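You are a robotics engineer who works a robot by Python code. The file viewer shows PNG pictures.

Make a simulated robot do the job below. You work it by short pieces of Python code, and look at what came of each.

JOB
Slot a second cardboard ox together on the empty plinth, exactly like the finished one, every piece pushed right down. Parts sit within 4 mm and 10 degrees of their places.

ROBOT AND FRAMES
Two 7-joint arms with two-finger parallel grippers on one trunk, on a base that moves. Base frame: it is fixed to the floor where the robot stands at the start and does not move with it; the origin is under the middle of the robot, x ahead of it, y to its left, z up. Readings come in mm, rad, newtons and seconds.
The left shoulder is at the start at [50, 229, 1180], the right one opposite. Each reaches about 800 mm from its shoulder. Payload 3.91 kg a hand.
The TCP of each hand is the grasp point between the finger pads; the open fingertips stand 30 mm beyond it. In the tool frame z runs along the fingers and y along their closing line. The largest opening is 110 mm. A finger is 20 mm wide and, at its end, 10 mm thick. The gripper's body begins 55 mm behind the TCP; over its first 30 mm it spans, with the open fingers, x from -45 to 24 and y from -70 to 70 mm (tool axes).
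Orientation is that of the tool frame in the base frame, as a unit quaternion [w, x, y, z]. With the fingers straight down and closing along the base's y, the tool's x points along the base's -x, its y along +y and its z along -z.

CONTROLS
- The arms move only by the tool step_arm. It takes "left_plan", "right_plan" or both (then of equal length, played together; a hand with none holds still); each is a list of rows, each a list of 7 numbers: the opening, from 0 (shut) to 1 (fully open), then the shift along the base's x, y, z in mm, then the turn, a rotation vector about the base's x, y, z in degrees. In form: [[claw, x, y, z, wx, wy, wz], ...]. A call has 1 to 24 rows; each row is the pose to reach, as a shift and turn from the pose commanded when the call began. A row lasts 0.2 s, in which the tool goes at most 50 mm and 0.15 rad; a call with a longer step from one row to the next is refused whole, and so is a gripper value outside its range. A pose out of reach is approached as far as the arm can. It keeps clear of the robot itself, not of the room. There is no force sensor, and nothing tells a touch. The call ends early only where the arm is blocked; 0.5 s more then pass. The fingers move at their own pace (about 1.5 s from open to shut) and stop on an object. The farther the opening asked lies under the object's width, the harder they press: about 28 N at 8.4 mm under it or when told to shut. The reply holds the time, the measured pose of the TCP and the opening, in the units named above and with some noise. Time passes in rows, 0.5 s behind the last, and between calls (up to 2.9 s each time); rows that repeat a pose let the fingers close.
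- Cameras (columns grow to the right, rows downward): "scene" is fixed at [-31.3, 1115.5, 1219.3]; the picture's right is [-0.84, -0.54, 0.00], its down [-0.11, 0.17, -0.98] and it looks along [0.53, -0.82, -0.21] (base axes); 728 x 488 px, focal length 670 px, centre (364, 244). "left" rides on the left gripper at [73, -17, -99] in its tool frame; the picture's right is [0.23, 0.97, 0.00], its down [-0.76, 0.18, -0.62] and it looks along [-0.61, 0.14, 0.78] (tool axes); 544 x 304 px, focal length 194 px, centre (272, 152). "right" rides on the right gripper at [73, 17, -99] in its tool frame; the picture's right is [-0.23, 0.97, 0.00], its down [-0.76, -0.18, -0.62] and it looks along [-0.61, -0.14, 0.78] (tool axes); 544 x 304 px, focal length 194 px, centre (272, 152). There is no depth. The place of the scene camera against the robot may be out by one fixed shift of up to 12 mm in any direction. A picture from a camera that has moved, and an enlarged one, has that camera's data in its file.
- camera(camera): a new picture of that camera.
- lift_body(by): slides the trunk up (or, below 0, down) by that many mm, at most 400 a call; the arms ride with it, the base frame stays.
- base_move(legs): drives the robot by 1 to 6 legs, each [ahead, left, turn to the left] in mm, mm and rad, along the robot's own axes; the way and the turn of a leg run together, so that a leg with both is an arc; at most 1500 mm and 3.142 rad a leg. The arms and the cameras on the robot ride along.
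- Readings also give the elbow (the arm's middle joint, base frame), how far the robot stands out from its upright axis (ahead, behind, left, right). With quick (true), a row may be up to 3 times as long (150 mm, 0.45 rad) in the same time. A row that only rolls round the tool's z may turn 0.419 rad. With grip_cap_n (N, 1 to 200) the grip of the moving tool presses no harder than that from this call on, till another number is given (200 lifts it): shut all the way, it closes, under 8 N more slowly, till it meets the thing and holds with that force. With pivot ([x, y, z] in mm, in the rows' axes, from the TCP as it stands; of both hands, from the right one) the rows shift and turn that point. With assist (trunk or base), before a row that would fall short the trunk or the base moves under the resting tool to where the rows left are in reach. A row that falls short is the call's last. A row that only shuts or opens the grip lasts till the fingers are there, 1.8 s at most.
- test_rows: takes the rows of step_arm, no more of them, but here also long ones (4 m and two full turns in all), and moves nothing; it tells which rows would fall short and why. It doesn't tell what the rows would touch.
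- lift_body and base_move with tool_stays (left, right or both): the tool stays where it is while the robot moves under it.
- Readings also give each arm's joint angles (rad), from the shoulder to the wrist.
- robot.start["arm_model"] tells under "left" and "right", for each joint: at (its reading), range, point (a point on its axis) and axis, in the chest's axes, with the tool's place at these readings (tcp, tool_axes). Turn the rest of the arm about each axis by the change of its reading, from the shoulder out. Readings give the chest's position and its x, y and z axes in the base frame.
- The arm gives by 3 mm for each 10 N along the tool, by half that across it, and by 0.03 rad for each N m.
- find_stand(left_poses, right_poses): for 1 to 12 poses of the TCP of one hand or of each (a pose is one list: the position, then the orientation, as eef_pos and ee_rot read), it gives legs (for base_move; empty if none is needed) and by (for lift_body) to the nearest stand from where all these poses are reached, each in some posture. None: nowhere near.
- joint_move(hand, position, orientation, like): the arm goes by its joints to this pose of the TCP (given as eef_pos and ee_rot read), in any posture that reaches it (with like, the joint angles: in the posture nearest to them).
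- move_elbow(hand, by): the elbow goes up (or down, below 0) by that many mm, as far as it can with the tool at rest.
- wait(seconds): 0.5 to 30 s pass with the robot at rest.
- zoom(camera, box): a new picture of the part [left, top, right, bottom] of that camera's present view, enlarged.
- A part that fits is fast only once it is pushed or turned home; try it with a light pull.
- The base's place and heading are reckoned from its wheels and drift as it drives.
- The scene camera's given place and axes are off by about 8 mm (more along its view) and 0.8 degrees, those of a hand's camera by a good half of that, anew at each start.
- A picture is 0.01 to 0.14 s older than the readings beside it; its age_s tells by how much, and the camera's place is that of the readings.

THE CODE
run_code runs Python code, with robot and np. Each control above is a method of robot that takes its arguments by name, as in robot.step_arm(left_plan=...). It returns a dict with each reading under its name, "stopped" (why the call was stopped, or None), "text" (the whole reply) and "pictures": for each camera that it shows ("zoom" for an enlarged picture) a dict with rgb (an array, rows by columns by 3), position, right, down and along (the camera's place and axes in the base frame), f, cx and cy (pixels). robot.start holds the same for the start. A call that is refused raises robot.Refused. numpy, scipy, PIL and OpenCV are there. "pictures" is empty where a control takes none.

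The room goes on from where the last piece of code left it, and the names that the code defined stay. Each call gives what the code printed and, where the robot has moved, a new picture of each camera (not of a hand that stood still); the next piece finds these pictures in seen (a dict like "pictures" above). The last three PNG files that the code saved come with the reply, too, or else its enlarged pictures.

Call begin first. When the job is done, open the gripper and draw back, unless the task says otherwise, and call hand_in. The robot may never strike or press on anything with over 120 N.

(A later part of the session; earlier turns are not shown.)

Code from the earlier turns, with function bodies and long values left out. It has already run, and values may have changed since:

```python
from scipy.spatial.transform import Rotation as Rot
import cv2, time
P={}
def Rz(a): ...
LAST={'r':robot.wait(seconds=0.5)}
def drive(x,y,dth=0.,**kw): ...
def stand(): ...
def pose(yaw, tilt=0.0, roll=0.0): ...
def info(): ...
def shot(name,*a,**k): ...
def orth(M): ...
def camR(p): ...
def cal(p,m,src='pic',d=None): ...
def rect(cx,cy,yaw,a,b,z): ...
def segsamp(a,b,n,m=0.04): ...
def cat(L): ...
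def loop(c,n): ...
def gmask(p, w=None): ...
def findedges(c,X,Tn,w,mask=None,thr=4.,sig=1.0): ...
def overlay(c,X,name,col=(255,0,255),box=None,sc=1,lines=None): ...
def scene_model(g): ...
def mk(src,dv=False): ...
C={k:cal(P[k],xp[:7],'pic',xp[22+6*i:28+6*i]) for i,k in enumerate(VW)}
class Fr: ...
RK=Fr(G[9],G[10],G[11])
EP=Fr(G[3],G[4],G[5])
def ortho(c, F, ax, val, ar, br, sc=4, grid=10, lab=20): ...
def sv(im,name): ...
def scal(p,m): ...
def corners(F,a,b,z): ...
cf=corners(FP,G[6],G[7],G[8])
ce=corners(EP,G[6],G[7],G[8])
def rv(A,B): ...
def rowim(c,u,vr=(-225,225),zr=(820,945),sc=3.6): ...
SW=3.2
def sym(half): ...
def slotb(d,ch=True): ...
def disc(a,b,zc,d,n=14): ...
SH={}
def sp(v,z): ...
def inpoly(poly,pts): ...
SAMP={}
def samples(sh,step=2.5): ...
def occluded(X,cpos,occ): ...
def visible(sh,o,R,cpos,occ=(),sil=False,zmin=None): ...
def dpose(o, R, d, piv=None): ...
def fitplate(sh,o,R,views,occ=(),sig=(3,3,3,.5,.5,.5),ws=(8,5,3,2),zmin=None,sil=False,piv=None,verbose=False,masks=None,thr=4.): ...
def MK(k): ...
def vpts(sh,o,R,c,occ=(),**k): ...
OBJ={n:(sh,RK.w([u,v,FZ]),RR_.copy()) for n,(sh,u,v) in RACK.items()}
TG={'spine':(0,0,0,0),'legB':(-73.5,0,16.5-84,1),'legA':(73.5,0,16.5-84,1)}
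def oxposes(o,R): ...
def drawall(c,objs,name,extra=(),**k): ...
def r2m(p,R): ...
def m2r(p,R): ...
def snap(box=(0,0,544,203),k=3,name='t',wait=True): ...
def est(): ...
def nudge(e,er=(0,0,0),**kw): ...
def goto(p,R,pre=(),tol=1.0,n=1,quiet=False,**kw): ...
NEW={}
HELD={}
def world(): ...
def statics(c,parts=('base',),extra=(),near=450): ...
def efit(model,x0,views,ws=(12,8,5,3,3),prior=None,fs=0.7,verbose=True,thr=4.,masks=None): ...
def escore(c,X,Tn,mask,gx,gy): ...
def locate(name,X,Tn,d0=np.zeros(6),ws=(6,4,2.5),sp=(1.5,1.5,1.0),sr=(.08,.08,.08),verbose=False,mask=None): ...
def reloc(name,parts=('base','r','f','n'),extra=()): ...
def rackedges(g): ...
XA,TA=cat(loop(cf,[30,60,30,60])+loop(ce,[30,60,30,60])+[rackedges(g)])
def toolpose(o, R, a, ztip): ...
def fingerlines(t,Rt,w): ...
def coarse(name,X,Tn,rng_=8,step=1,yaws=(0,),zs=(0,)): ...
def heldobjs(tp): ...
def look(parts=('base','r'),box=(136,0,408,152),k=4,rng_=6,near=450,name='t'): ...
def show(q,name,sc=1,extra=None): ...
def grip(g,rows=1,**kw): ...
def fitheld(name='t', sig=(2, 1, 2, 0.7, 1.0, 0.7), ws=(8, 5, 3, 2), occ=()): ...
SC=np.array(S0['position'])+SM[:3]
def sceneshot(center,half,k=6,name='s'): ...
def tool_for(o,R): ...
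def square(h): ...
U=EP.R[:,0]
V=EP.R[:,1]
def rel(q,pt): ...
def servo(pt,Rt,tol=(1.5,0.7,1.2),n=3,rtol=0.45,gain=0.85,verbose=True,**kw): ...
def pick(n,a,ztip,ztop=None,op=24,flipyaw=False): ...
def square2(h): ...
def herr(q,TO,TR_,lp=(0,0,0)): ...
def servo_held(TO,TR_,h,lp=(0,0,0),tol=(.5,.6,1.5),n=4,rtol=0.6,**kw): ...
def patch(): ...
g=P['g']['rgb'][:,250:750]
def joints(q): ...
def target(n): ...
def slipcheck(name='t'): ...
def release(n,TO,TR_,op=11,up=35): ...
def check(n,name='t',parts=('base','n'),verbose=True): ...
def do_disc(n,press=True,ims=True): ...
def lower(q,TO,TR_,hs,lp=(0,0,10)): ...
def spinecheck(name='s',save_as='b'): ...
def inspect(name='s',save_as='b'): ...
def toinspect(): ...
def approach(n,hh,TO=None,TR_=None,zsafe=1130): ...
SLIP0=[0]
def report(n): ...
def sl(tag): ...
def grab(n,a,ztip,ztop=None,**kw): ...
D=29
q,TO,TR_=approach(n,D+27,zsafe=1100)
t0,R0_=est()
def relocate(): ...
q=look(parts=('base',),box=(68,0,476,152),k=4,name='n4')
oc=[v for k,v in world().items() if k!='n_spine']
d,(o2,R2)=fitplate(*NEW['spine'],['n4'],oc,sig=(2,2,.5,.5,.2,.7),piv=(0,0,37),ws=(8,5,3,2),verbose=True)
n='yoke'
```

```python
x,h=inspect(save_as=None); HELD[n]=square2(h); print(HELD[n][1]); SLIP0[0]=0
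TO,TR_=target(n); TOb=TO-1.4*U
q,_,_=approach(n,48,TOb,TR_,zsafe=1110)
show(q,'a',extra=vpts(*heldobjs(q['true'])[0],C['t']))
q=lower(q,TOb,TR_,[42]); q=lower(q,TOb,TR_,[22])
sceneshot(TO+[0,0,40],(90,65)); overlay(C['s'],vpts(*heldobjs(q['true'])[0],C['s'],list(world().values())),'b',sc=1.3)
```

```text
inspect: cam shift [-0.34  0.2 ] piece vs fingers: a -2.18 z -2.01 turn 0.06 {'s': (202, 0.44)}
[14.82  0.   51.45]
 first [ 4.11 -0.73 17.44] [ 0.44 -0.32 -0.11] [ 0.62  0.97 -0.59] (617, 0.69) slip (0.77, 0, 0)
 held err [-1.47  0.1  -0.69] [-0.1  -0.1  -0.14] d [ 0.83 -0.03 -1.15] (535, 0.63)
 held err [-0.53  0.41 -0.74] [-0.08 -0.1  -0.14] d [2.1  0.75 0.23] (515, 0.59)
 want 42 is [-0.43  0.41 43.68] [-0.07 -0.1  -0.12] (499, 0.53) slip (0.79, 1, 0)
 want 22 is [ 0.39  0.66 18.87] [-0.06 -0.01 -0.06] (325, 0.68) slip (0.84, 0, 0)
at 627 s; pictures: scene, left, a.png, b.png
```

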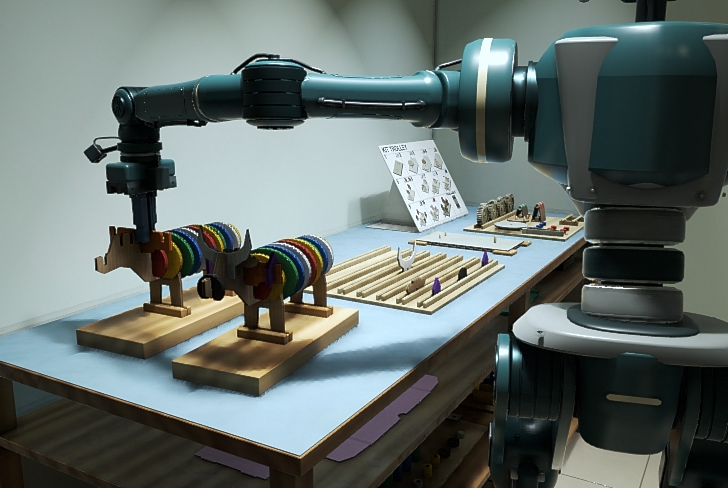

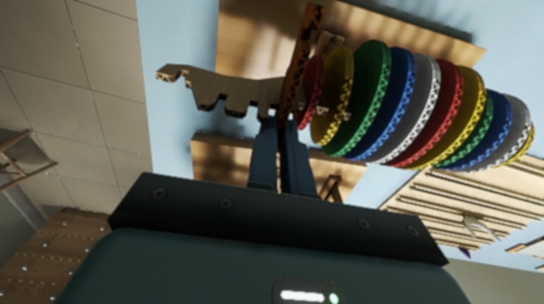

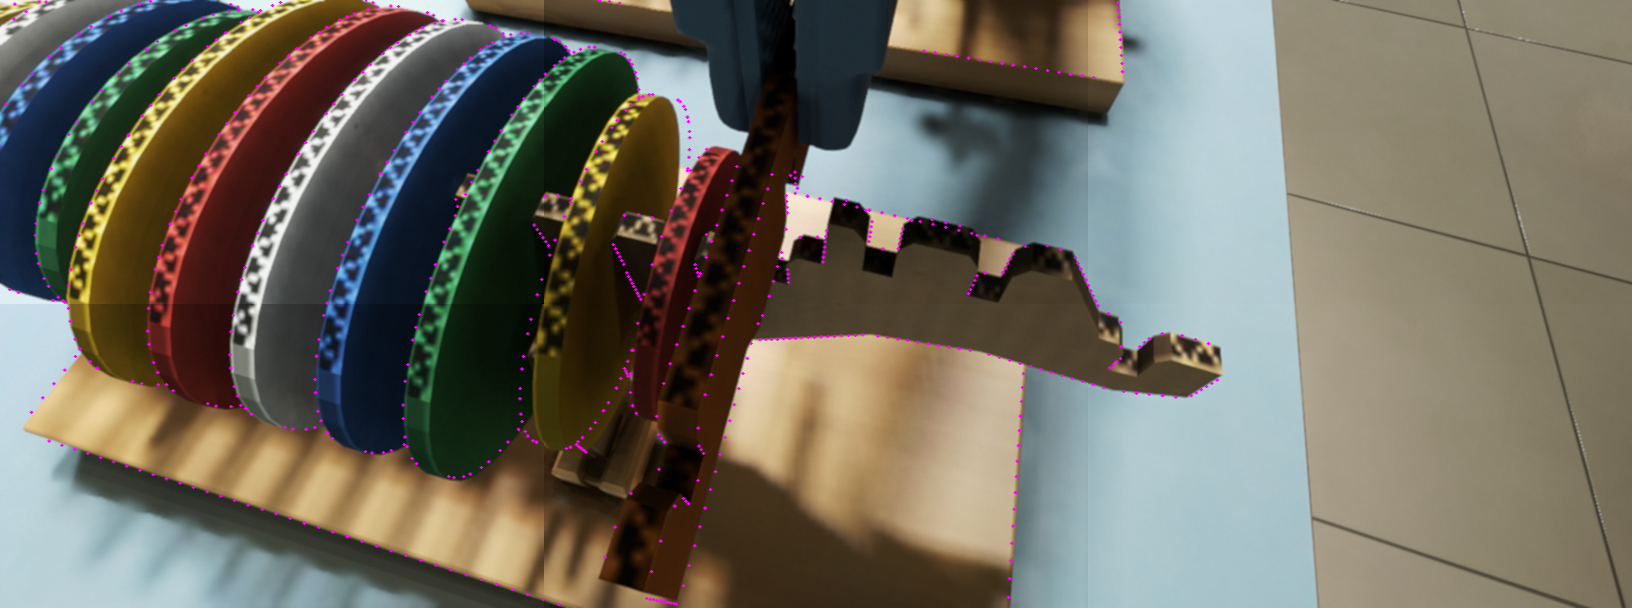

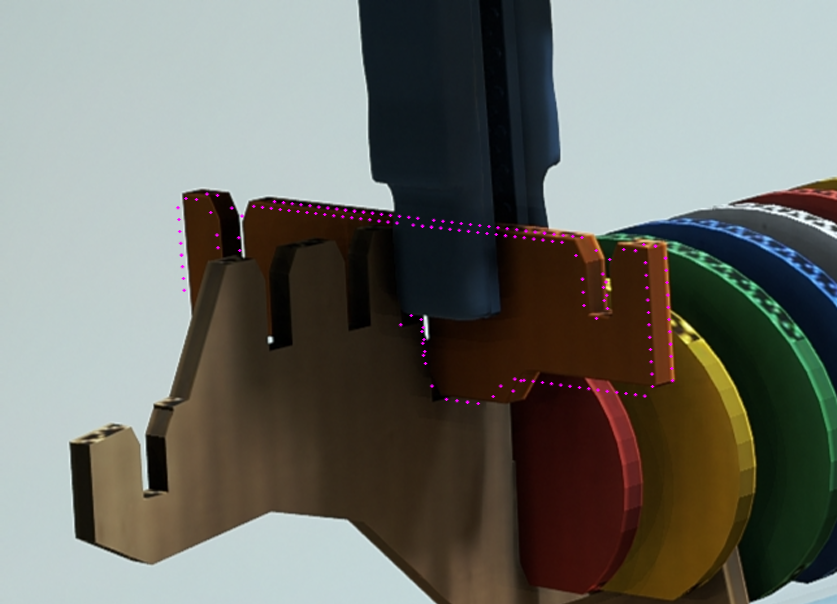

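```python
TOb=TO-0.3*U
q=lower(q,TOb,TR_,[19.5,11]); spinecheck(save_as=None)
q=lower(q,TOb,TR_,[5]); spinecheck(save_as=None)
release(n,TO,TR_,op=10.5,up=65); report(n); spinecheck(save_as=None)
```

```text
want 19.5 is [-0.66  0.69 18.93] [-0.07  0.   -0.08] (334, 0.75) slip (0.84, 0, 0)
 want 11 is [ 0.2  0.2 13.1] [-0.33  0.08 -0.25] (348, 0.81) slip (0.83, 0, 0)
 spine shift [ 0.36 -0.2   0.78] turn [-0.55 -0.02  0.87] z at legs [916.2, 916.2] {'s': (119, 0.48)}
 want 5 is [-0.52  0.12  6.8 ] [-0.26 -0.05 -0.03] (276, 0.88) slip (0.81, 0, 0)
 spine shift [-2.69  0.06  0.82] turn [-0.28  1.27  0.53] z at legs [917.9, 914.6] {'s': (101, 0.48)}
 released 11.3
 check yoke shift a,n,z [0.77 0.28 0.06] turn [ 0.66 -0.15 -0.36] {'t': (94, 0.49), 's': (85, 0.35)}
 spine shift [-0.43 -0.19  0.77] turn [0.05 0.04 0.61] z at legs [916.2, 916.1] {'s': (122, 0.51)}
at 634 s; pictures: scene, left, r_yoke.png
```

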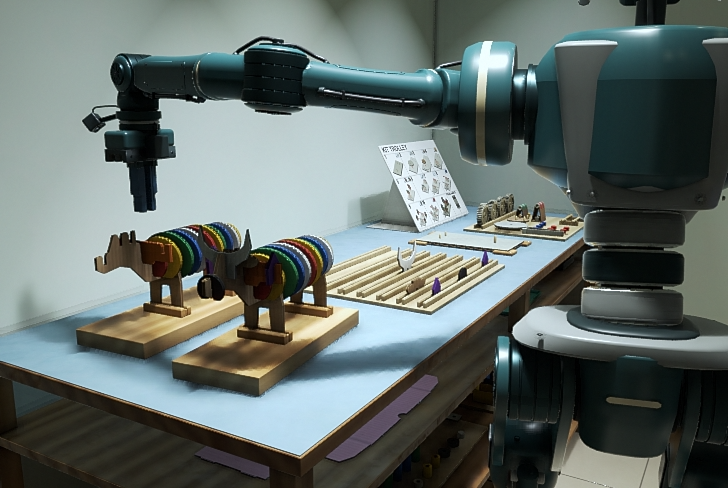

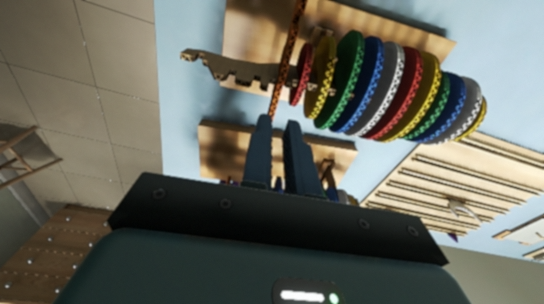

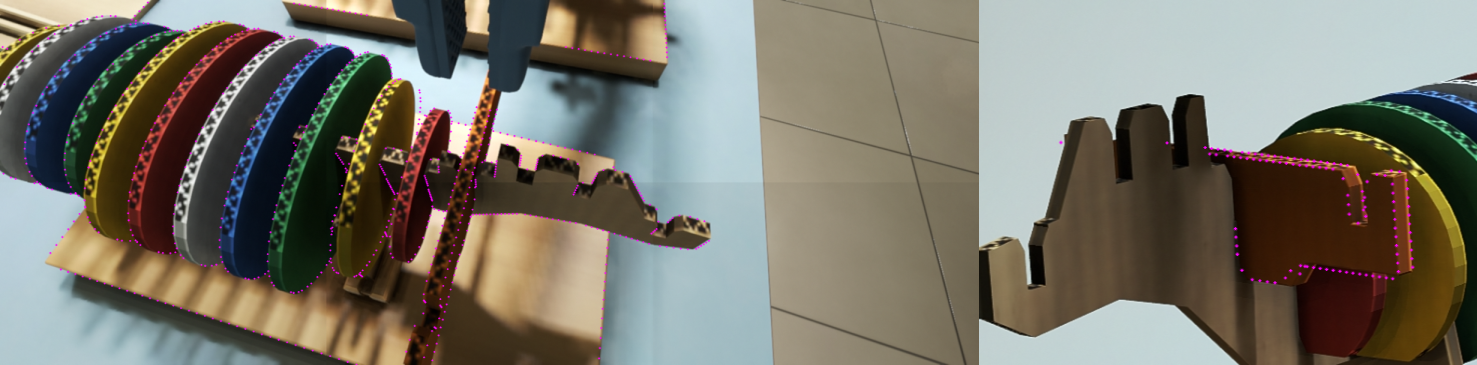

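```python
sceneshot(RK.w([0,0,850]),(260,90),4,'s'); Xr,Tr=rackedges(g if isinstance(g,np.ndarray) and g.shape==(5,) else [-176.87,174.03,-220.66,220.57,826.5])
C['s']['_im']=cv2.GaussianBlur(C['s']['rgb'].astype(np.float32),(0,0),1.0)
for nm in ('s2','s'):
    print(nm,efit(lambda x,k:(C[k],(Xr-RK.o)@Rz(x[2]).T+RK.o+[x[0],x[1],0],Tr),np.zeros(3),[nm],ws=(6,3)))
def look(parts=('base','r'),box=(136,0,408,152),k=4,rng_=6,near=450,name='t',c0=(0,0,0),sp=(2,2,1.2)):
    q=snap(box,k,name); X,Tn=statics(C[name],parts,heldobjs(q['pic']),near=near); c0=np.array(c0,float)
    d0=coarse(name,X-c0,Tn,rng_,1 if rng_>3 else 0.5); d0[:3]+=c0
    d=locate(name,X,Tn,d0,ws=(4,2.5,2),sp=sp,sr=(.1,.1,.15)); q['X']=X; q['fq']=efit.q[name]
    return q
RB=dict(parts=('base','r','f'),box=(68,0,476,152),rng_=2.5,c0=(0.8,-1.3,0.1),sp=(1,1,.8))
def straddle(n,a,ztip,ztop=None,op=24,flipyaw=False):
    sh,o,R=OBJ[n]; ztop=SH[sh][:,1].max() if ztop is None else ztop
    pg,Rg=toolpose(o,R@Rz(180) if flipyaw else R,-a if flipyaw else a,ztip); hov=ztop-ztip+15
    t0,R0_=est(); zt=max(1100,t0[2]); mid=(t0+pg)/2; mid[2]=zt; mid[0]=max(mid[0],720)
    Rm=Rot.from_rotvec(np.radians(rv(Rg,R0_))/2).as_matrix()@R0_
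    goto(pg+[0,0,hov+12],Rg,pre=[(np.r_[t0[:2],zt],R0_),(mid,Rm),(np.r_[pg[:2],1060],Rg)],g=op/110,n=0,quiet=True)
    q=look(**RB); e=pg+[0,0,hov]-q['true'][0]; print(' hover err',-e,q['d'][:3],q['fq'])
    nudge(e,0.7*rv(Rg,q['true'][1]))
    q=servo(pg+[0,0,hov],Rg,tol=(2,1.5,2),n=2,**RB)
    nudge(pg+[0,0,2]-q['true'][0],vs=8)
    q=servo(pg,Rg,n=3,tol=(1.0,.7,1.0),**RB)
    sv(cv2.resize(overlay(C['t'],q['X'],None,lines=fingerlines(*q['true'],q['w'])),None,fx=.8,fy=.8,interpolation=cv2.INTER_AREA),'a')
    return pg,Rg
def take(n,pg,Rg):
    sh,o,R=OBJ[n]; w=grip(0.0,2); q=look(**RB); tp=q['true']; print(' gripped',w,(tp[0]-pg)@Rg,rv(tp[1],Rg),q['fq'])
    if not 4.2<w<7: raise RuntimeError('bad grip')
    P['g']=q; OBJ.pop(n); HELD[n]=square2((sh,tp[1].T@(o-tp[0]),tp[1].T@R))
    nudge([0,0,22],vs=7); nudge([0,0,50],vs=20); sl('lifted'); toinspect(); x,h=inspect(save_as='b'); s=sl('at IP'); SLIP0[0]=s[2]
    if abs(x[2])>2.5 or abs(x[3])>9 or abs(x[4])>2: raise RuntimeError('in-hand pose odd')
    HELD[n]=square2(h); print(' in hand',HELD[n][1])
n='pendB'; pg,Rg=straddle(n,0,26); info()
```

```text
{'s2': (142, 0.07)}
s2 [-0.01  0.11  0.01]
{'s': (174, 0.53)}
s [ 2.26 -0.12 -0.44]
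 hover err [ 2.48 -1.    9.92] [-1.16 -3.55  0.43] (46, 0.38)
 servo err [-1.36 -0.52  0.38] [-0.06  0.05  0.14] d [-0.84 -2.76 -0.15] (47, 0.28)
 servo err [-1.73 -1.25  1.95] [-0.1   0.16  0.08] d [-0.47 -3.23  0.02] (37, 0.33)
 servo err [ 0.19 -0.75  0.45] [-0.09  0.12  0.16] d [ 0.08 -3.    0.33] (41, 0.58)
q [1.211, 0.49, -1.33, 0.935, -1.862, 1.435, 0.173] elbow [578.2, -38.5, 1119.8] []
at 645 s; pictures: scene, left, a.png
```

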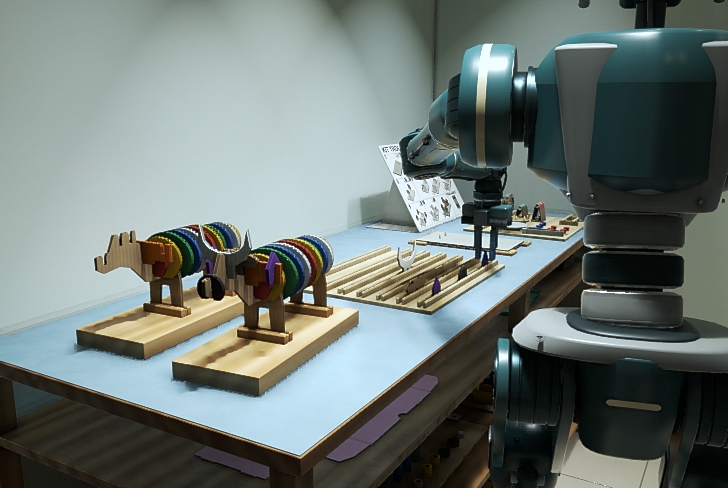

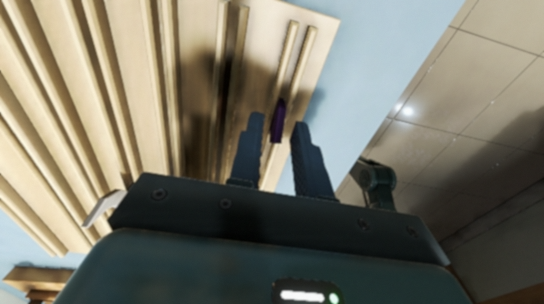

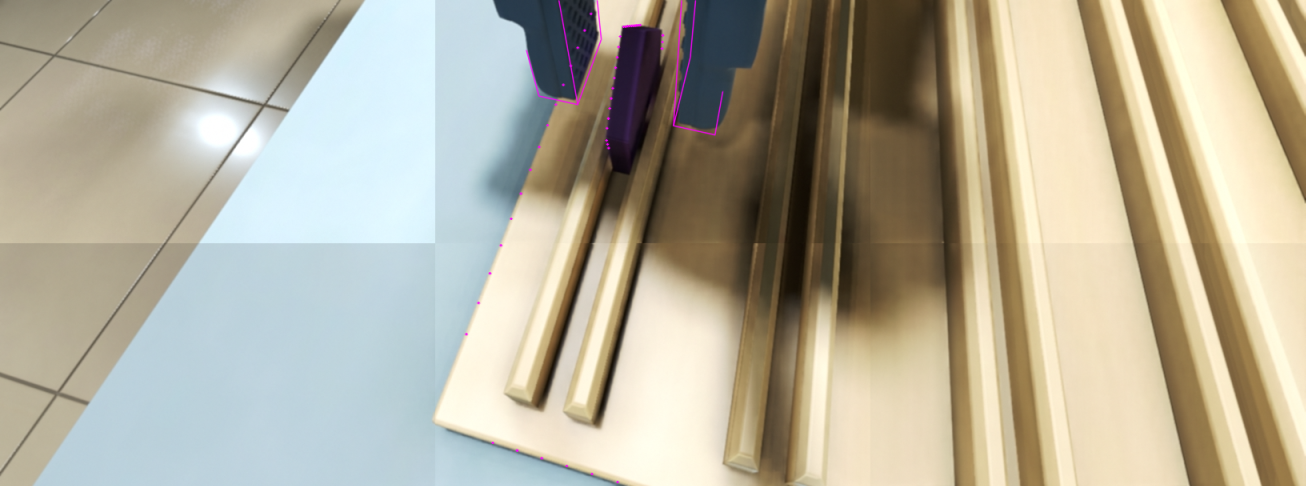

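```python
def moverack(dx,dy,da):
    global RK,XA,TA
    RK2=Fr(RK.o[0]+dx,RK.o[1]+dy,RK.yaw+da)
    for k,(sh,o,R) in list(OBJ.items()): OBJ[k]=(sh,RK2.w(RK.l(o)),Rz(da)@R)
    RK=RK2; XA,TA=cat(loop(cf,[30,60,30,60])+loop(ce,[30,60,30,60])+[rackedges([-176.87,174.03,-220.66,220.57,826.5])])
moverack(2.26,-0.12,-0.44)
for k in ('pendA','ears','horns','nose'):
    d,_=fitplate(*OBJ[k],['s'],[v for m,v in OBJ.items() if m!=k],zmin=843,sig=(.5,3,1,.2,.2,.2),ws=(6,3)); print(k,d[:3],efit.q)
sh,o,R=OBJ[n]; pg,Rg=toolpose(o,R,0,26)
q=servo(pg,Rg,n=2,tol=(1.0,.7,1.0),**RB)
take(n,pg,Rg)
```

```text
pendA [ 0.1   0.35 -1.43] {'s': (38, 0.21)}
ears [-0.    0.04  0.18] {'s': (49, 0.67)}
horns [-0.05  0.04  0.49] {'s': (133, 0.81)}
nose [ 0.03  0.34 -0.54] {'s': (20, 0.41)}
 servo err [ 0.15 -0.77  0.52] [-0.1   0.14  0.52] d [ 1.03 -2.04  0.4 ] (41, 0.29)
 servo err [-0.4   0.07  0.54] [-0.03  0.02 -0.03] d [ 0.7  -2.33  0.09] (40, 0.26)
 gripped 5.4 [-0.08  0.4  -0.41] [-0.04  0.03 -0.04] (19, 0.23)
 slip lifted (0.81, 0, 0) 650.4 5.4
inspect: cam shift [-0.65 -0.17] piece vs fingers: a -0.21 z -1.29 turn -0.06 {'s': (132, 0.43)}
 slip at IP (0.76, 0, 1) 658.9 5.4
 in hand [ 0.22  0.   57.7 ]
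at 659 s; pictures: scene, left, b.png
```

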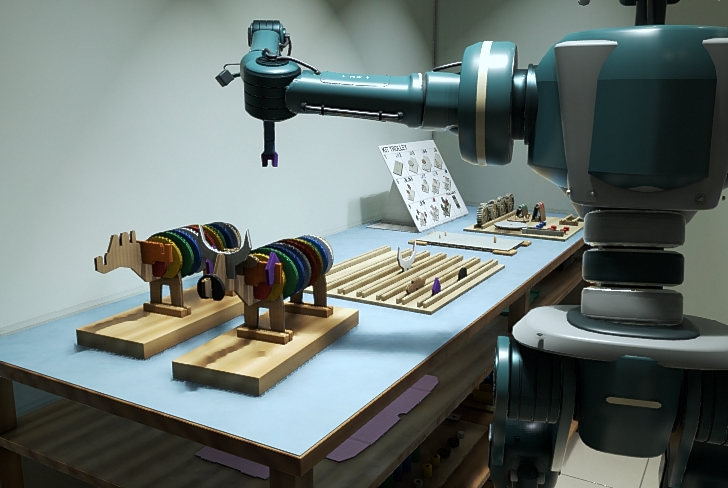

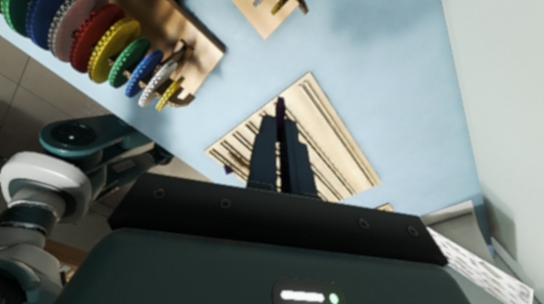

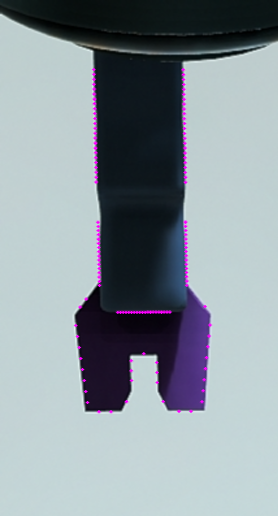

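```python
PB=dict(parts=('base','n'),box=(68,0,476,152),k=4,rng_=4,c0=(0.5,-0.3,-0.7))
def approach(n,hh,TO=None,TR_=None,zsafe=1130,pre=()):
    if TO is None: TO,TR_=target(n)
    pt,Rt=tool_for(TO,TR_); t0,R0_=est()
    goto(pt+[0,0,hh+18],Rt,pre=list(pre)+[(np.r_[pt[:2],max(zsafe,pt[2]+hh+40)],Rt)],n=0,quiet=True,vs=25,ws=5)
    q=look(**PB); e,er=herr(q,TO,TR_); s=slipcheck(); print(' first',e-[0,0,hh],er,q['d'][:3],q['fq'],'slip',s)
    if np.abs(e[:2]).max()>10: raise RuntimeError('big')
    if abs(s[2]-SLIP0[0])>3: raise RuntimeError('slipped')
    nudge(-EP.R@(e-[0,0,hh]),-0.7*EP.R@er,vs=10)
    return servo_held(TO,TR_,hh,tol=(.9,.9,2.5),rtol=0.6,n=3,**PB),TO,TR_
def refit(m,views,sig=(1,1,1,1,2,3),ws=(10,6,3,2),upd=True):
    oc=[v for k,v in world().items() if k!='n_'+m]+heldobjs(P['t']['true'])
    d,(o2,R2)=fitplate(*NEW[m],views,oc,sig=sig,ws=ws,piv=(0,0,19)); print(' refit',m,d,efit.q)
    if upd: NEW[m]=(NEW[m][0],o2,R2)
    return d
def pendtarget(side):  # side: sign of u
    _,o,R=NEW['yoke']; a=52*side*np.sign(R[:,0]@U); TO=o+R@np.array([a,0,23.5-16-0.3]); return TO,EP.R@Rz(90)
TO,TR_=pendtarget(-1); print(EP.l(TO))
q,TO,TR_=approach(n,37,TO,TR_,zsafe=1110,pre=[([830,250,1130],pose(150))])
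sceneshot(NEW['yoke'][1]+[0,0,35],(75,55)); refit('yoke',['t'],upd=False); refit('yoke',['t','s']); print(EP.l(pendtarget(-1)[0]))
hs=heldobjs(q['true']); oc=[v for k,v in world().items() if k!='n_yoke']
show(q,'a',extra=np.vstack([vpts(*hs[0],C['t']),vpts(*NEW['yoke'],C['t'],oc+hs)])); overlay(C['s'],np.vstack([vpts(*hs[0],C['s']),vpts(*NEW['yoke'],C['s'],oc)]),'b',sc=1.5)
```

```text
[-52.45  89.1  958.1 ]
 first [ 0.58 -0.27 16.13] [-0.13 -0.1   0.08] [ 0.54  0.09 -1.48] (492, 0.85) slip (0.83, 0, -1)
 held err [0.23 0.07 0.48] [-0.2  -0.1  -0.34] d [ 0.11  1.17 -0.72] (462, 0.7)
 refit yoke [-0.09 -0.18 -0.5  -1.33  0.   -0.24] {'t': (150, 0.22)}
 refit yoke [ 0.15  0.19  0.33 -1.39 -1.14  0.24] {'t': (148, 0.44), 's': (75, 0.65)}
[-52.83  88.96 959.47]
at 667 s; pictures: scene, left, a.png, b.png
```

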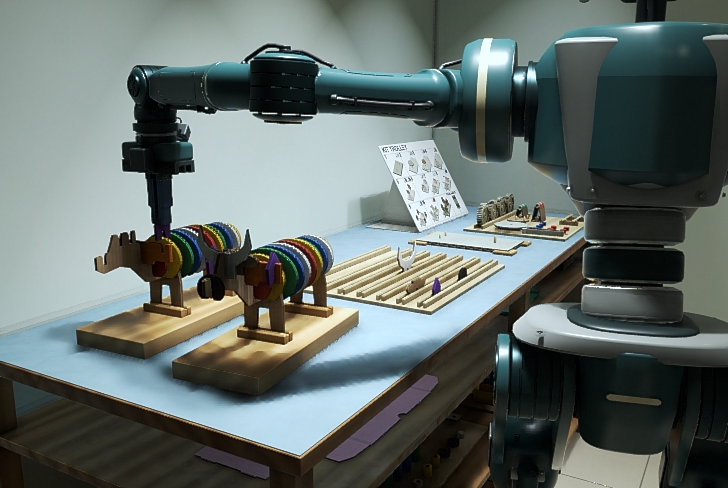

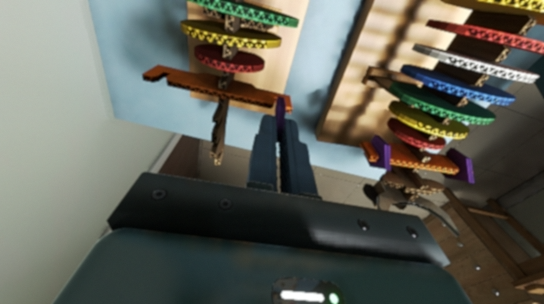

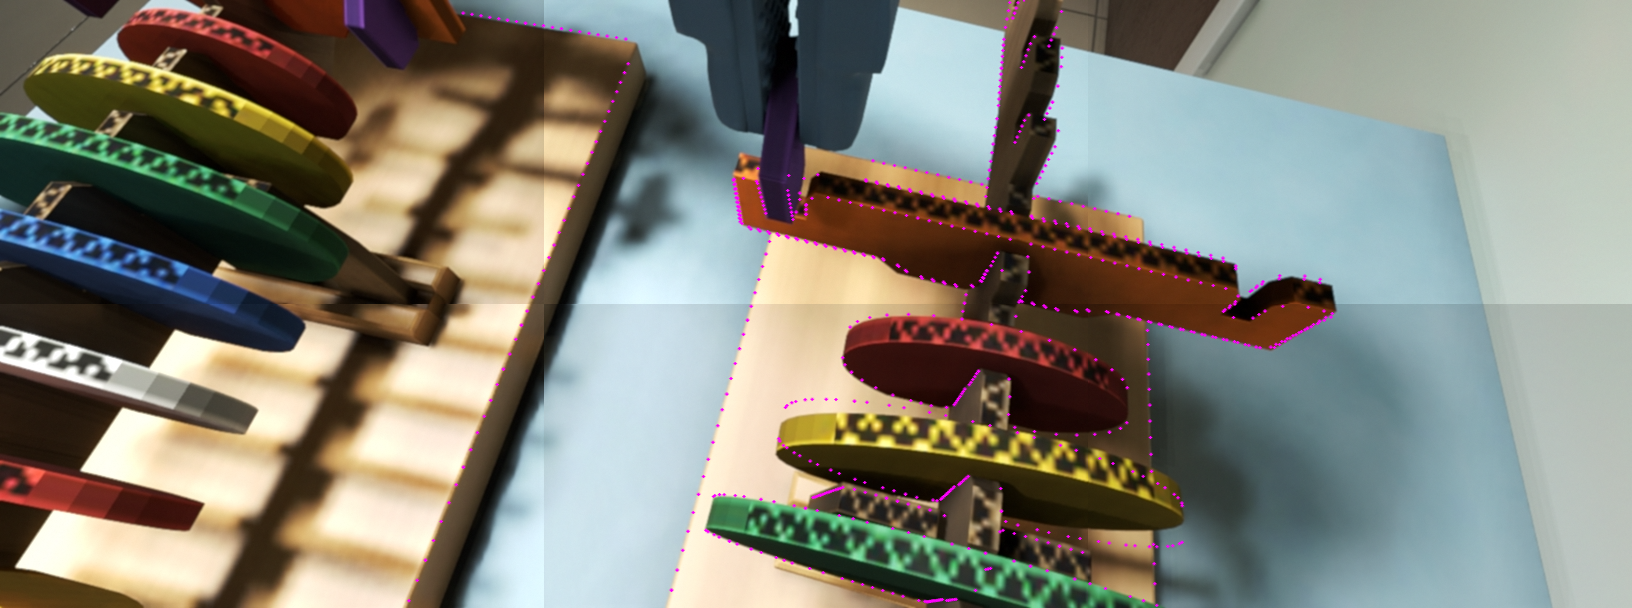

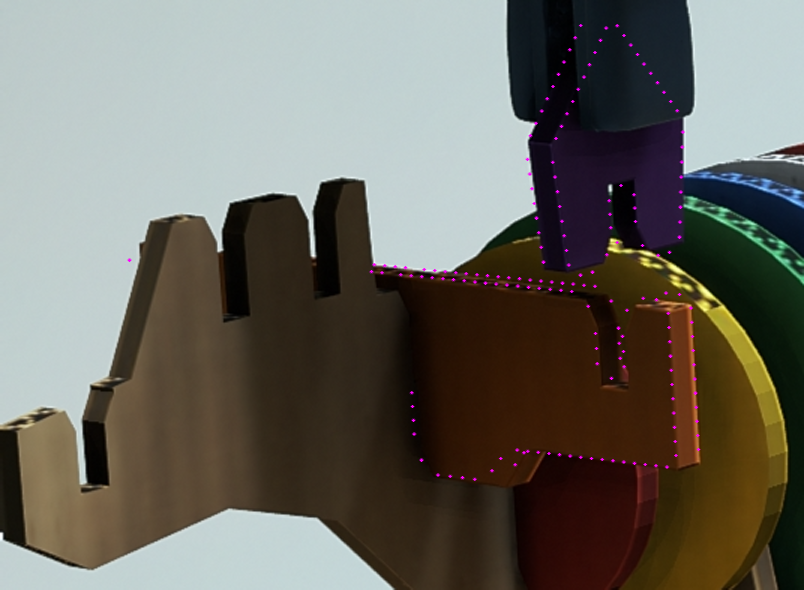

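```python
SH['yoke']=sym([(SW,19),(SW,6.5),(6,1.5),(24,1.5),(30,9.3),(66,9.3),(66,38.8),(58,38.8),(55.2,34),(55.2,23.2),(48.8,23.2),(48.8,34),(46,38.8),(0,38.8)]); SAMP.pop('yoke')
NEW['yoke']=('yoke',*target('yoke')); refit('yoke',['t','s'],sig=(1,1,1,.5,1,3))
refit('yM',['t'],sig=(.5,.5,.5,.5,.5,5),ws=(25,15,8,4,2))
TO,TR_=pendtarget(-1); print(EP.l(TO))
q=lower(q,TO,TR_,[19,8.5],lp=(0,0,8))
sceneshot(NEW['yoke'][1]+[0,0,35],(75,55)); overlay(C['s'],np.vstack([vpts(*heldobjs(q['true'])[0],C['s']),vpts(*NEW['yoke'],C['s'],oc)]),'b',sc=1.5)
```

```text
refit yoke [ 0.25  0.38  0.1  -0.26  0.04 -0.21] {'t': (156, 0.31), 's': (93, 0.84)}
 refit yM [-0.01 -0.01 -0.43  0.09 -0.27  4.28] {'t': (102, 0.25)}
[-52.69  88.96 958.16]
 want 19 is [-0.37  0.57 19.  ] [-0.23 -0.14 -0.29] (449, 0.47) slip (0.89, 0, 0)
 want 8.5 is [-0.16  0.05  6.97] [-0.25 -0.37 -0.28] (385, 0.99) slip (0.89, 0, 1)
at 671 s; pictures: scene, left, b.png
```

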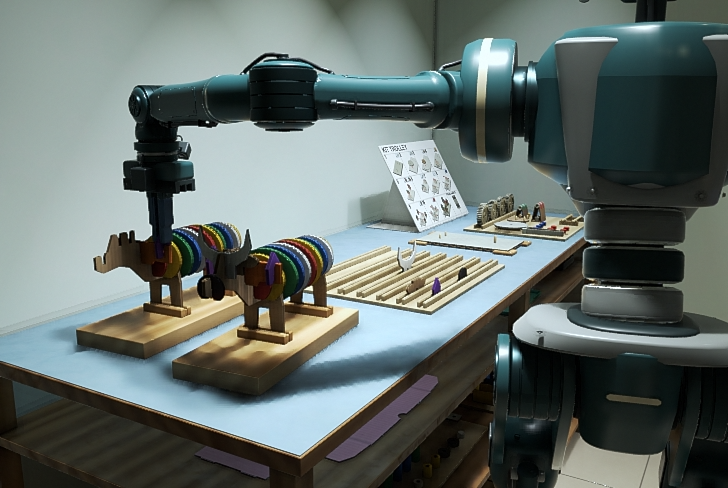

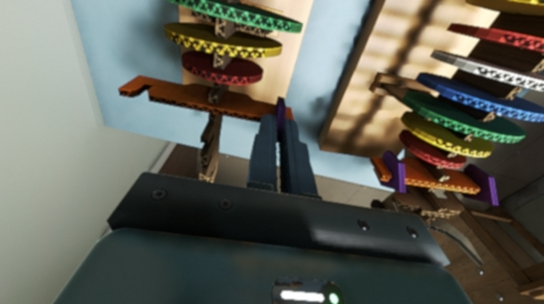

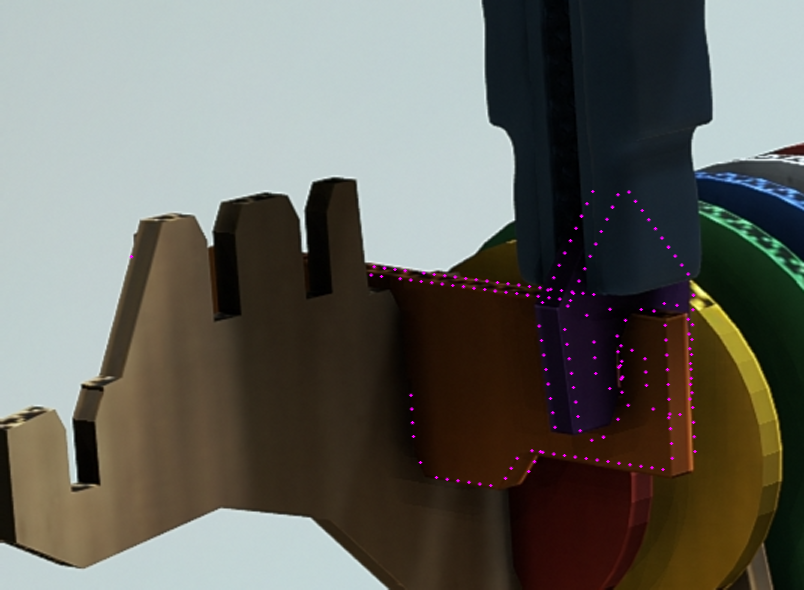

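```python
release(n,TO,TR_,op=12,up=45)
q=look(**PB); sceneshot(NEW['yoke'][1]+[0,0,35],(75,55))
refit('yoke',['t','s'],sig=(1,1,1,.5,2,3)); refit(n,['t','s'],sig=(2,1,4,2,2,3)); print(EP.l(NEW[n][1]))
drawall(C['s'],{k:NEW[k] for k in ('yoke',n,'spine')},'b',extra=[v for k,v in NEW.items() if k not in ('yoke',n,'spine')],sc=1.5)
spinecheck(save_as=None)
```

```text
released 12.3
 refit yoke [-0.08 -0.01  0.15 -0.04  2.18  0.09] {'t': (157, 0.27), 's': (76, 0.68)}
 refit pendB [-0.06  0.24 -1.36 -2.05 -1.17 -0.05] {'t': (53, 0.4), 's': (58, 0.44)}
[-52.25  89.29 956.82]
 spine shift [-0.14 -0.2   0.86] turn [0.06 0.06 0.39] z at legs [916.3, 916.2] {'s': (119, 0.52)}
at 673 s; pictures: scene, left, b.png
```

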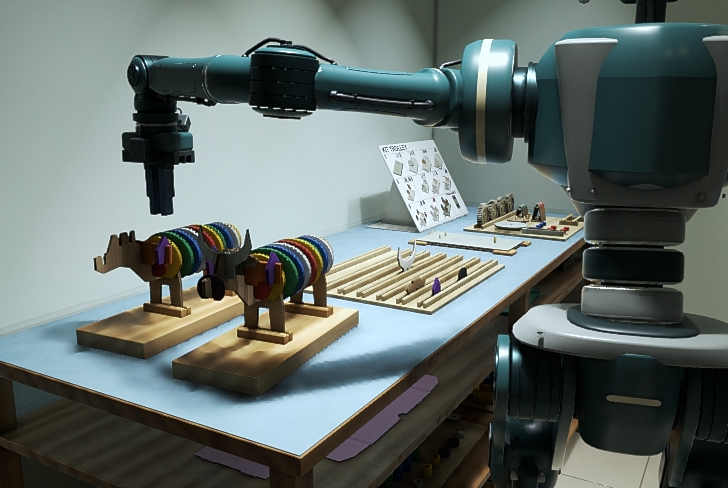

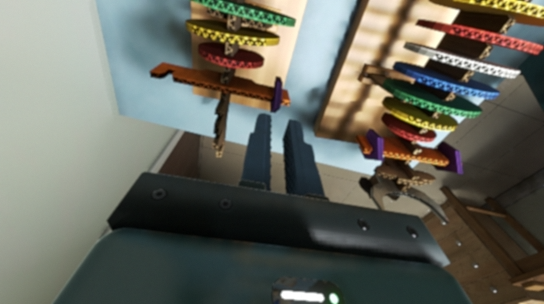

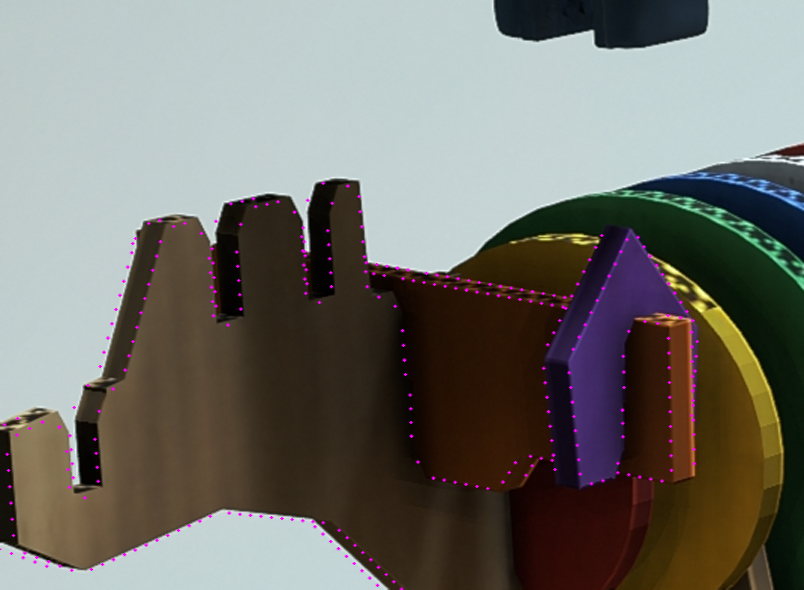

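```python
t0,R0_=est()
goto([800,200,1150],pose(150),pre=[(np.r_[t0[:2],1120],R0_)],n=0)
r=drive(130,232); print(stand())
goto([790,130,1120],pose(183,-5),n=0); q=relocate()
n='pendA'; pg,Rg=straddle(n,0,26); info()
```

```text
at [ 803.52  200.78 1149.12] err [ 3.52  0.78 -0.88] [ 0.19 -0.02 -0.04] elbow z 1286.2 q [1.218, 2.157, -1.086, 1.621, -1.37, 1.747, 0.257]
None [130.8, 229.2, -1.252] [129.8, 233.0, 1222.1] -71.71180980184374
(np.float64(129.8), np.float64(233.0), np.float64(-71.71180980184374), np.float64(1222.1))
at [ 788.84  129.27 1119.21] err [-1.16 -0.73 -0.79] [-0.05 -0.19  0.12] elbow z 1259.3 q [1.065, 1.801, -0.901, 1.674, -1.525, 1.703, 1.213]
[[12084.11     0.       0.       0.       0.  ]
 [11164.15    -1.5     -1.5      0.      -0.5 ]]
{'t': (1103, 0.51)}
[-0.51 -0.97  1.17  0.08 -0.1  -0.14] true-raw [-0.81 -0.57  1.17] [ 0.08 -0.1  -0.14]
 hover err [-0.45 -4.51 11.58] [ 1.35 -2.13  1.44] (106, 0.3)
 servo err [1.47 1.33 0.2 ] [-0.25  0.01 -0.2 ] d [ 2.59 -1.68  1.55] (97, 0.42)
 servo err [-0.14 -0.1  -0.58] [-0.2  -0.02 -0.22] d [ 0.92 -0.73  1.39] (97, 0.42)
 servo err [1.21 0.87 2.6 ] [-0.12  0.07 -0.17] d [ 1.45 -2.11 -0.2 ] (79, 0.57)
 servo err [-0.54 -0.1  -0.42] [-0.13 -0.03 -0.14] d [ 0.85 -3.01  1.26] (63, 0.42)
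q [0.777, 1.084, -1.086, 1.895, -1.976, 1.459, 0.485] elbow [652.1, 225.3, 1114.4] []
at 689 s; pictures: scene, right, left, a.png
```

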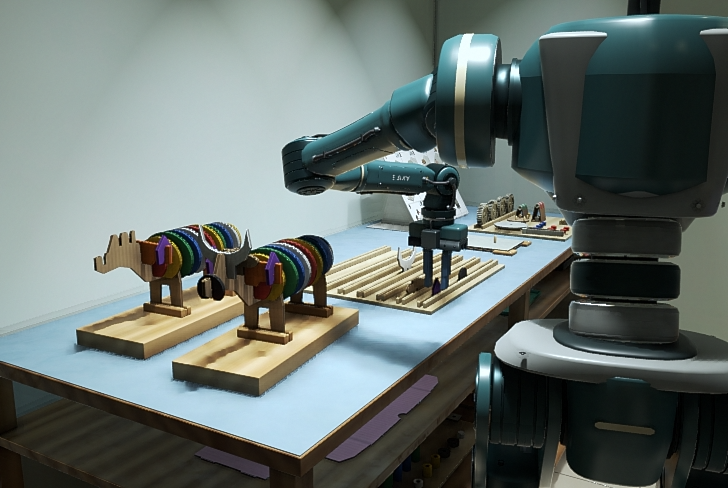

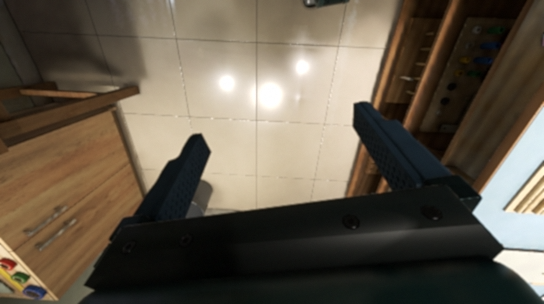

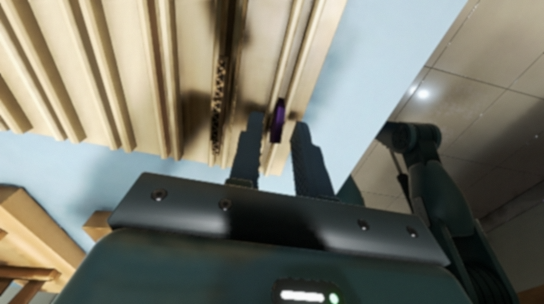

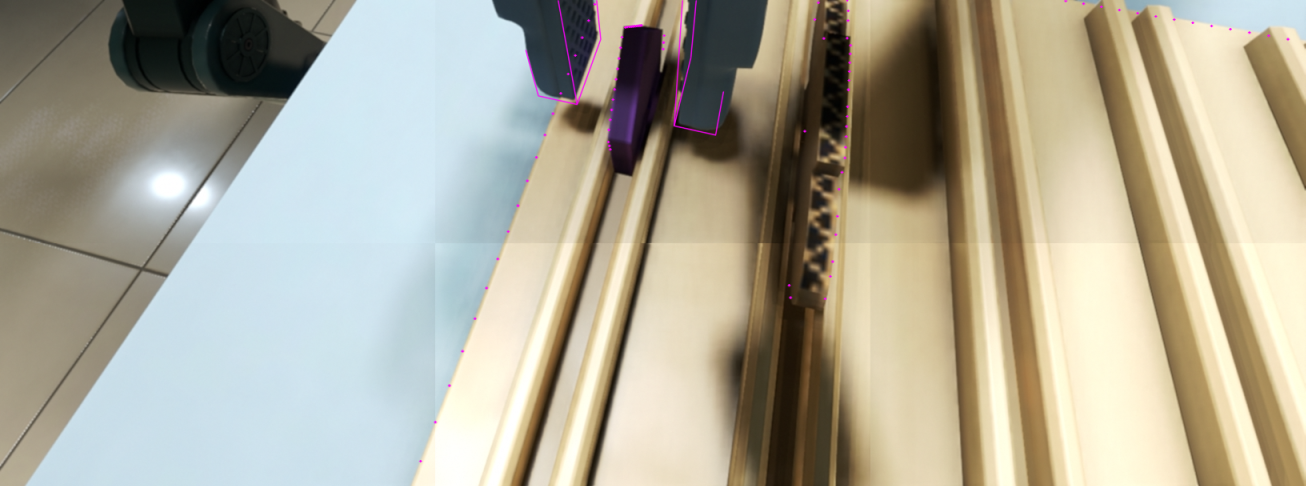

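```python
def elbow_to(z):
    e=LAST['r']['left_elbow'][2]
    if e<z-10:
        r=robot.move_elbow(hand='left',by=float(z-e)); LAST['r']=r; print(' elbow',r['stopped'],r['left_elbow'],r['left_joint angles'],r['left_gripper_width'])
def take(n,pg,Rg):
    sh,o,R=OBJ[n]; w=grip(0.0,2); q=look(**RB); tp=q['true']; print(' gripped',w,(tp[0]-pg)@Rg,rv(tp[1],Rg),q['fq'])
    if not 4.2<w<7: raise RuntimeError('bad grip')
    P['g']=q; OBJ.pop(n); HELD[n]=square2((sh,tp[1].T@(o-tp[0]),tp[1].T@R))
    nudge([0,0,22],vs=7); nudge([0,0,70],vs=20); elbow_to(1225); sl('lifted'); toinspect(); info(); x,h=inspect(save_as='b'); s=sl('at IP'); SLIP0[0]=s[2]
    if abs(x[2])>2.5 or abs(x[3])>9 or abs(x[4])>2: raise RuntimeError('in-hand pose odd')
    HELD[n]=square2(h); print(' in hand',HELD[n][1])
IP=np.array([850.,260,1160]); IY=float(np.degrees(np.arctan2(*(SC-IP)[1::-1])))+90
def toinspect():
    t0,R0_=est(); mid=(t0+IP)/2; mid[2]=1150; mid[0]=max(mid[0],780); mid[1]=min(mid[1],50)
    goto(IP,pose(IY),pre=[(np.r_[t0[:2],1100],R0_),(mid,pose((93+IY)/2))],n=0,quiet=True,vs=25,ws=5)
take(n,pg,Rg)
```

```text
gripped 5.5 [-2.58  0.47  0.46] [-0.16 -0.01 -0.14] (44, 0.33)
 elbow None [667.9, 215.3, 1227.9] [1.628, 1.178, -1.831, 1.998, -1.637, 1.374, 0.562] 5.5
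 slip lifted (0.86, 0, -2) 695.7 5.5
q [1.592, 1.855, -1.143, 1.321, -1.698, 2.002, 1.494] elbow [627.4, 418.1, 1231.2] ["left joints allow a turn about the tool's z of: [4.363, -1.396]"]
inspect: cam shift [-0.73 -0.3 ] piece vs fingers: a 2.17 z -0.90 turn -0.00 {'s': (120, 0.56)}
 slip at IP (0.61, 0, -3) 704.7 5.5
 in hand [ 0.25  0.   56.44]
at 705 s; pictures: scene, left, b.png
```

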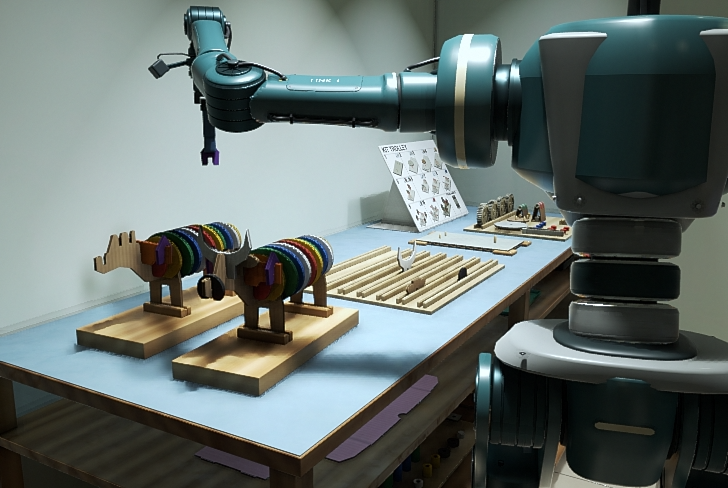

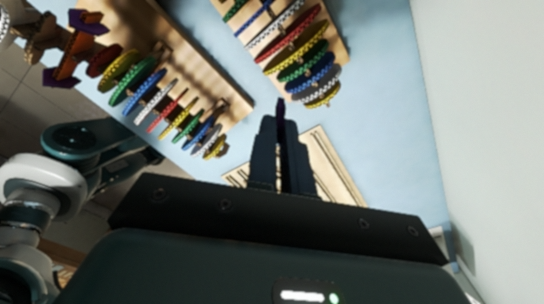

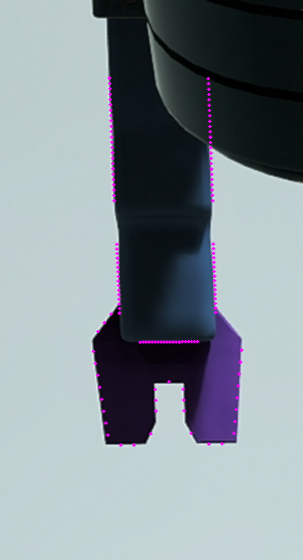

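```python
TO,TR_=pendtarget(1); print(EP.l(TO))
q,TO,TR_=approach(n,37,TO,TR_,zsafe=1100,pre=[([880,330,1130],pose(150))])
sceneshot(NEW['yoke'][1]+[0,0,35],(75,55)); refit('yoke',['t'],upd=False,sig=(1,1,1,.5,1,3)); refit('yoke',['t','s'],sig=(1,1,1,.5,1,3)); print(EP.l(pendtarget(1)[0]))
hs=heldobjs(q['true']); oc=[v for k,v in world().items() if k!='n_yoke']
show(q,'a',extra=np.vstack([vpts(*hs[0],C['t']),vpts(*NEW['yoke'],C['t'],oc+hs)])); info()
```

```text
[ 51.8   88.67 960.37]
 first [ 0.82 -2.36 17.28] [-0.1  -0.32 -0.14] [ 0.65 -1.45 -0.75] (595, 0.62) slip (0.8, 0, -2)
 held err [0.48 1.44 0.41] [-0.19 -0.3  -0.04] d [ 0.7  -0.26 -0.2 ] (559, 0.64)
 held err [-0.05  0.04  0.34] [-0.12 -0.3  -0.1 ] d [ 0.71 -0.53 -0.26] (559, 0.76)
 refit yoke [-0.22  0.01  0.07  0.14 -0.1   0.12] {'t': (134, 0.13)}
 refit yoke [-0.04 -0.05 -0.09  0.18  0.14  0.06] {'t': (134, 0.15), 's': (85, 0.5)}
[ 51.87  88.73 960.41]
q [1.365, 1.923, -1.461, 0.77, -1.457, 1.562, -1.344] elbow [619.5, 433.0, 1244.2] []
at 715 s; pictures: scene, left, a.png
```

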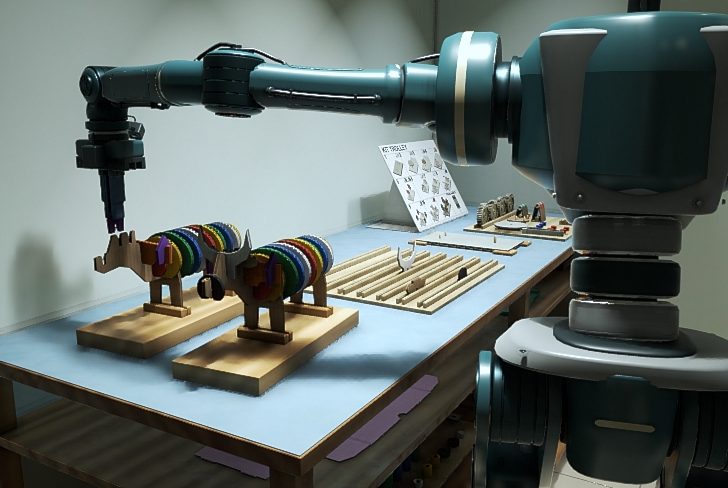

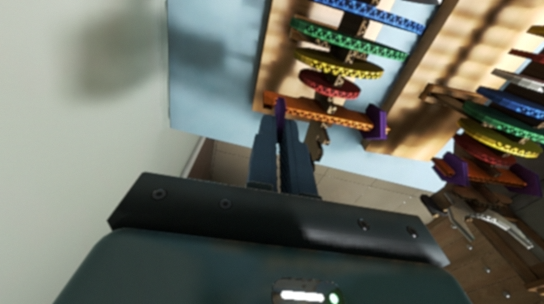

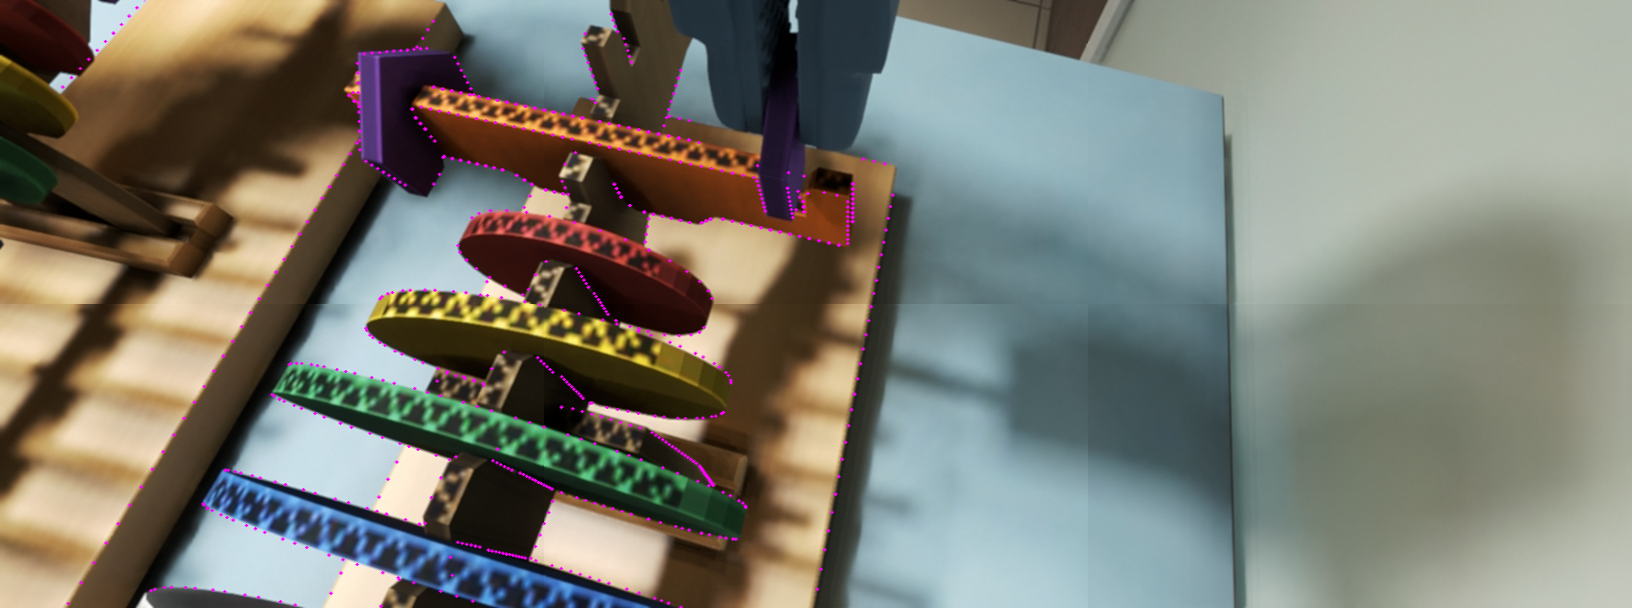

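```python
TO,TR_=pendtarget(1)
q=lower(q,TO,TR_,[19,6.5],lp=(0,0,8))
sceneshot(NEW['yoke'][1]+[0,0,35],(75,55)); d=refit('yoke',['t','s'],sig=(1,1,1,.5,4,3),ws=(20,12,6,3,2),upd=False); show(q,'a',sc=.6,extra=vpts(*heldobjs(q['true'])[0],C['t']))
release(n,TO,TR_,op=12,up=45)
q=look(**PB); sceneshot(NEW['yoke'][1]+[0,0,35],(75,55))
refit('yoke',['t','s'],sig=(1,1,1,.5,4,3),ws=(20,12,6,3,2)); refit(n,['t'],sig=(1,1,4,2,2,3),ws=(16,10,6,3,2)); refit('pendB',['t','s'],sig=(1,1,4,2,2,3),ws=(16,10,6,3,2)); print(EP.l(NEW[n][1]),EP.l(NEW['pendB'][1]))
drawall(C['t'],{k:NEW[k] for k in ('yoke',n,'pendB')},'b',extra=[v for k,v in NEW.items() if k not in ('yoke',n,'pendB')],box=(250,0,1100,450),sc=1.4)
spinecheck(save_as=None)
```

```text
want 19 is [-0.13 -1.39 18.89] [ 0.07 -0.31 -0.  ] (496, 0.81) slip (0.84, 0, 0)
 want 19 is [-0.72 -0.52 18.51] [-0.13 -0.32  0.01] (510, 0.69) slip (0.85, 0, -1)
 want 6.5 is [ 1.49 -0.61  7.36] [-0.18 -0.3  -0.06] (446, 0.82) slip (0.87, 0, -1)
 refit yoke [-0.59  0.01 -0.01  0.16 -4.36 -0.07] {'t': (100, 0.15), 's': (81, 0.37)}
 released 12.2
 refit yoke [-0.28 -0.16 -0.09  0.05 -2.3   0.13] {'t': (140, 0.15), 's': (81, 0.51)}
 refit pendA [ 0.69  0.35 -4.2  -0.68  0.8  -0.69] {'t': (58, 0.29)}
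 refit pendB [-0.11 -0.63  1.96  1.49  1.28 -0.35] {'t': (61, 0.58), 's': (58, 0.48)}
[ 51.74  89.16 956.21] [-52.19  88.72 958.78]
 spine shift [-0.15 -0.17  0.76] turn [0.01 0.01 0.34] z at legs [916.2, 916.2] {'s': (125, 0.53)}
at 722 s; pictures: scene, left, a.png, b.png
```

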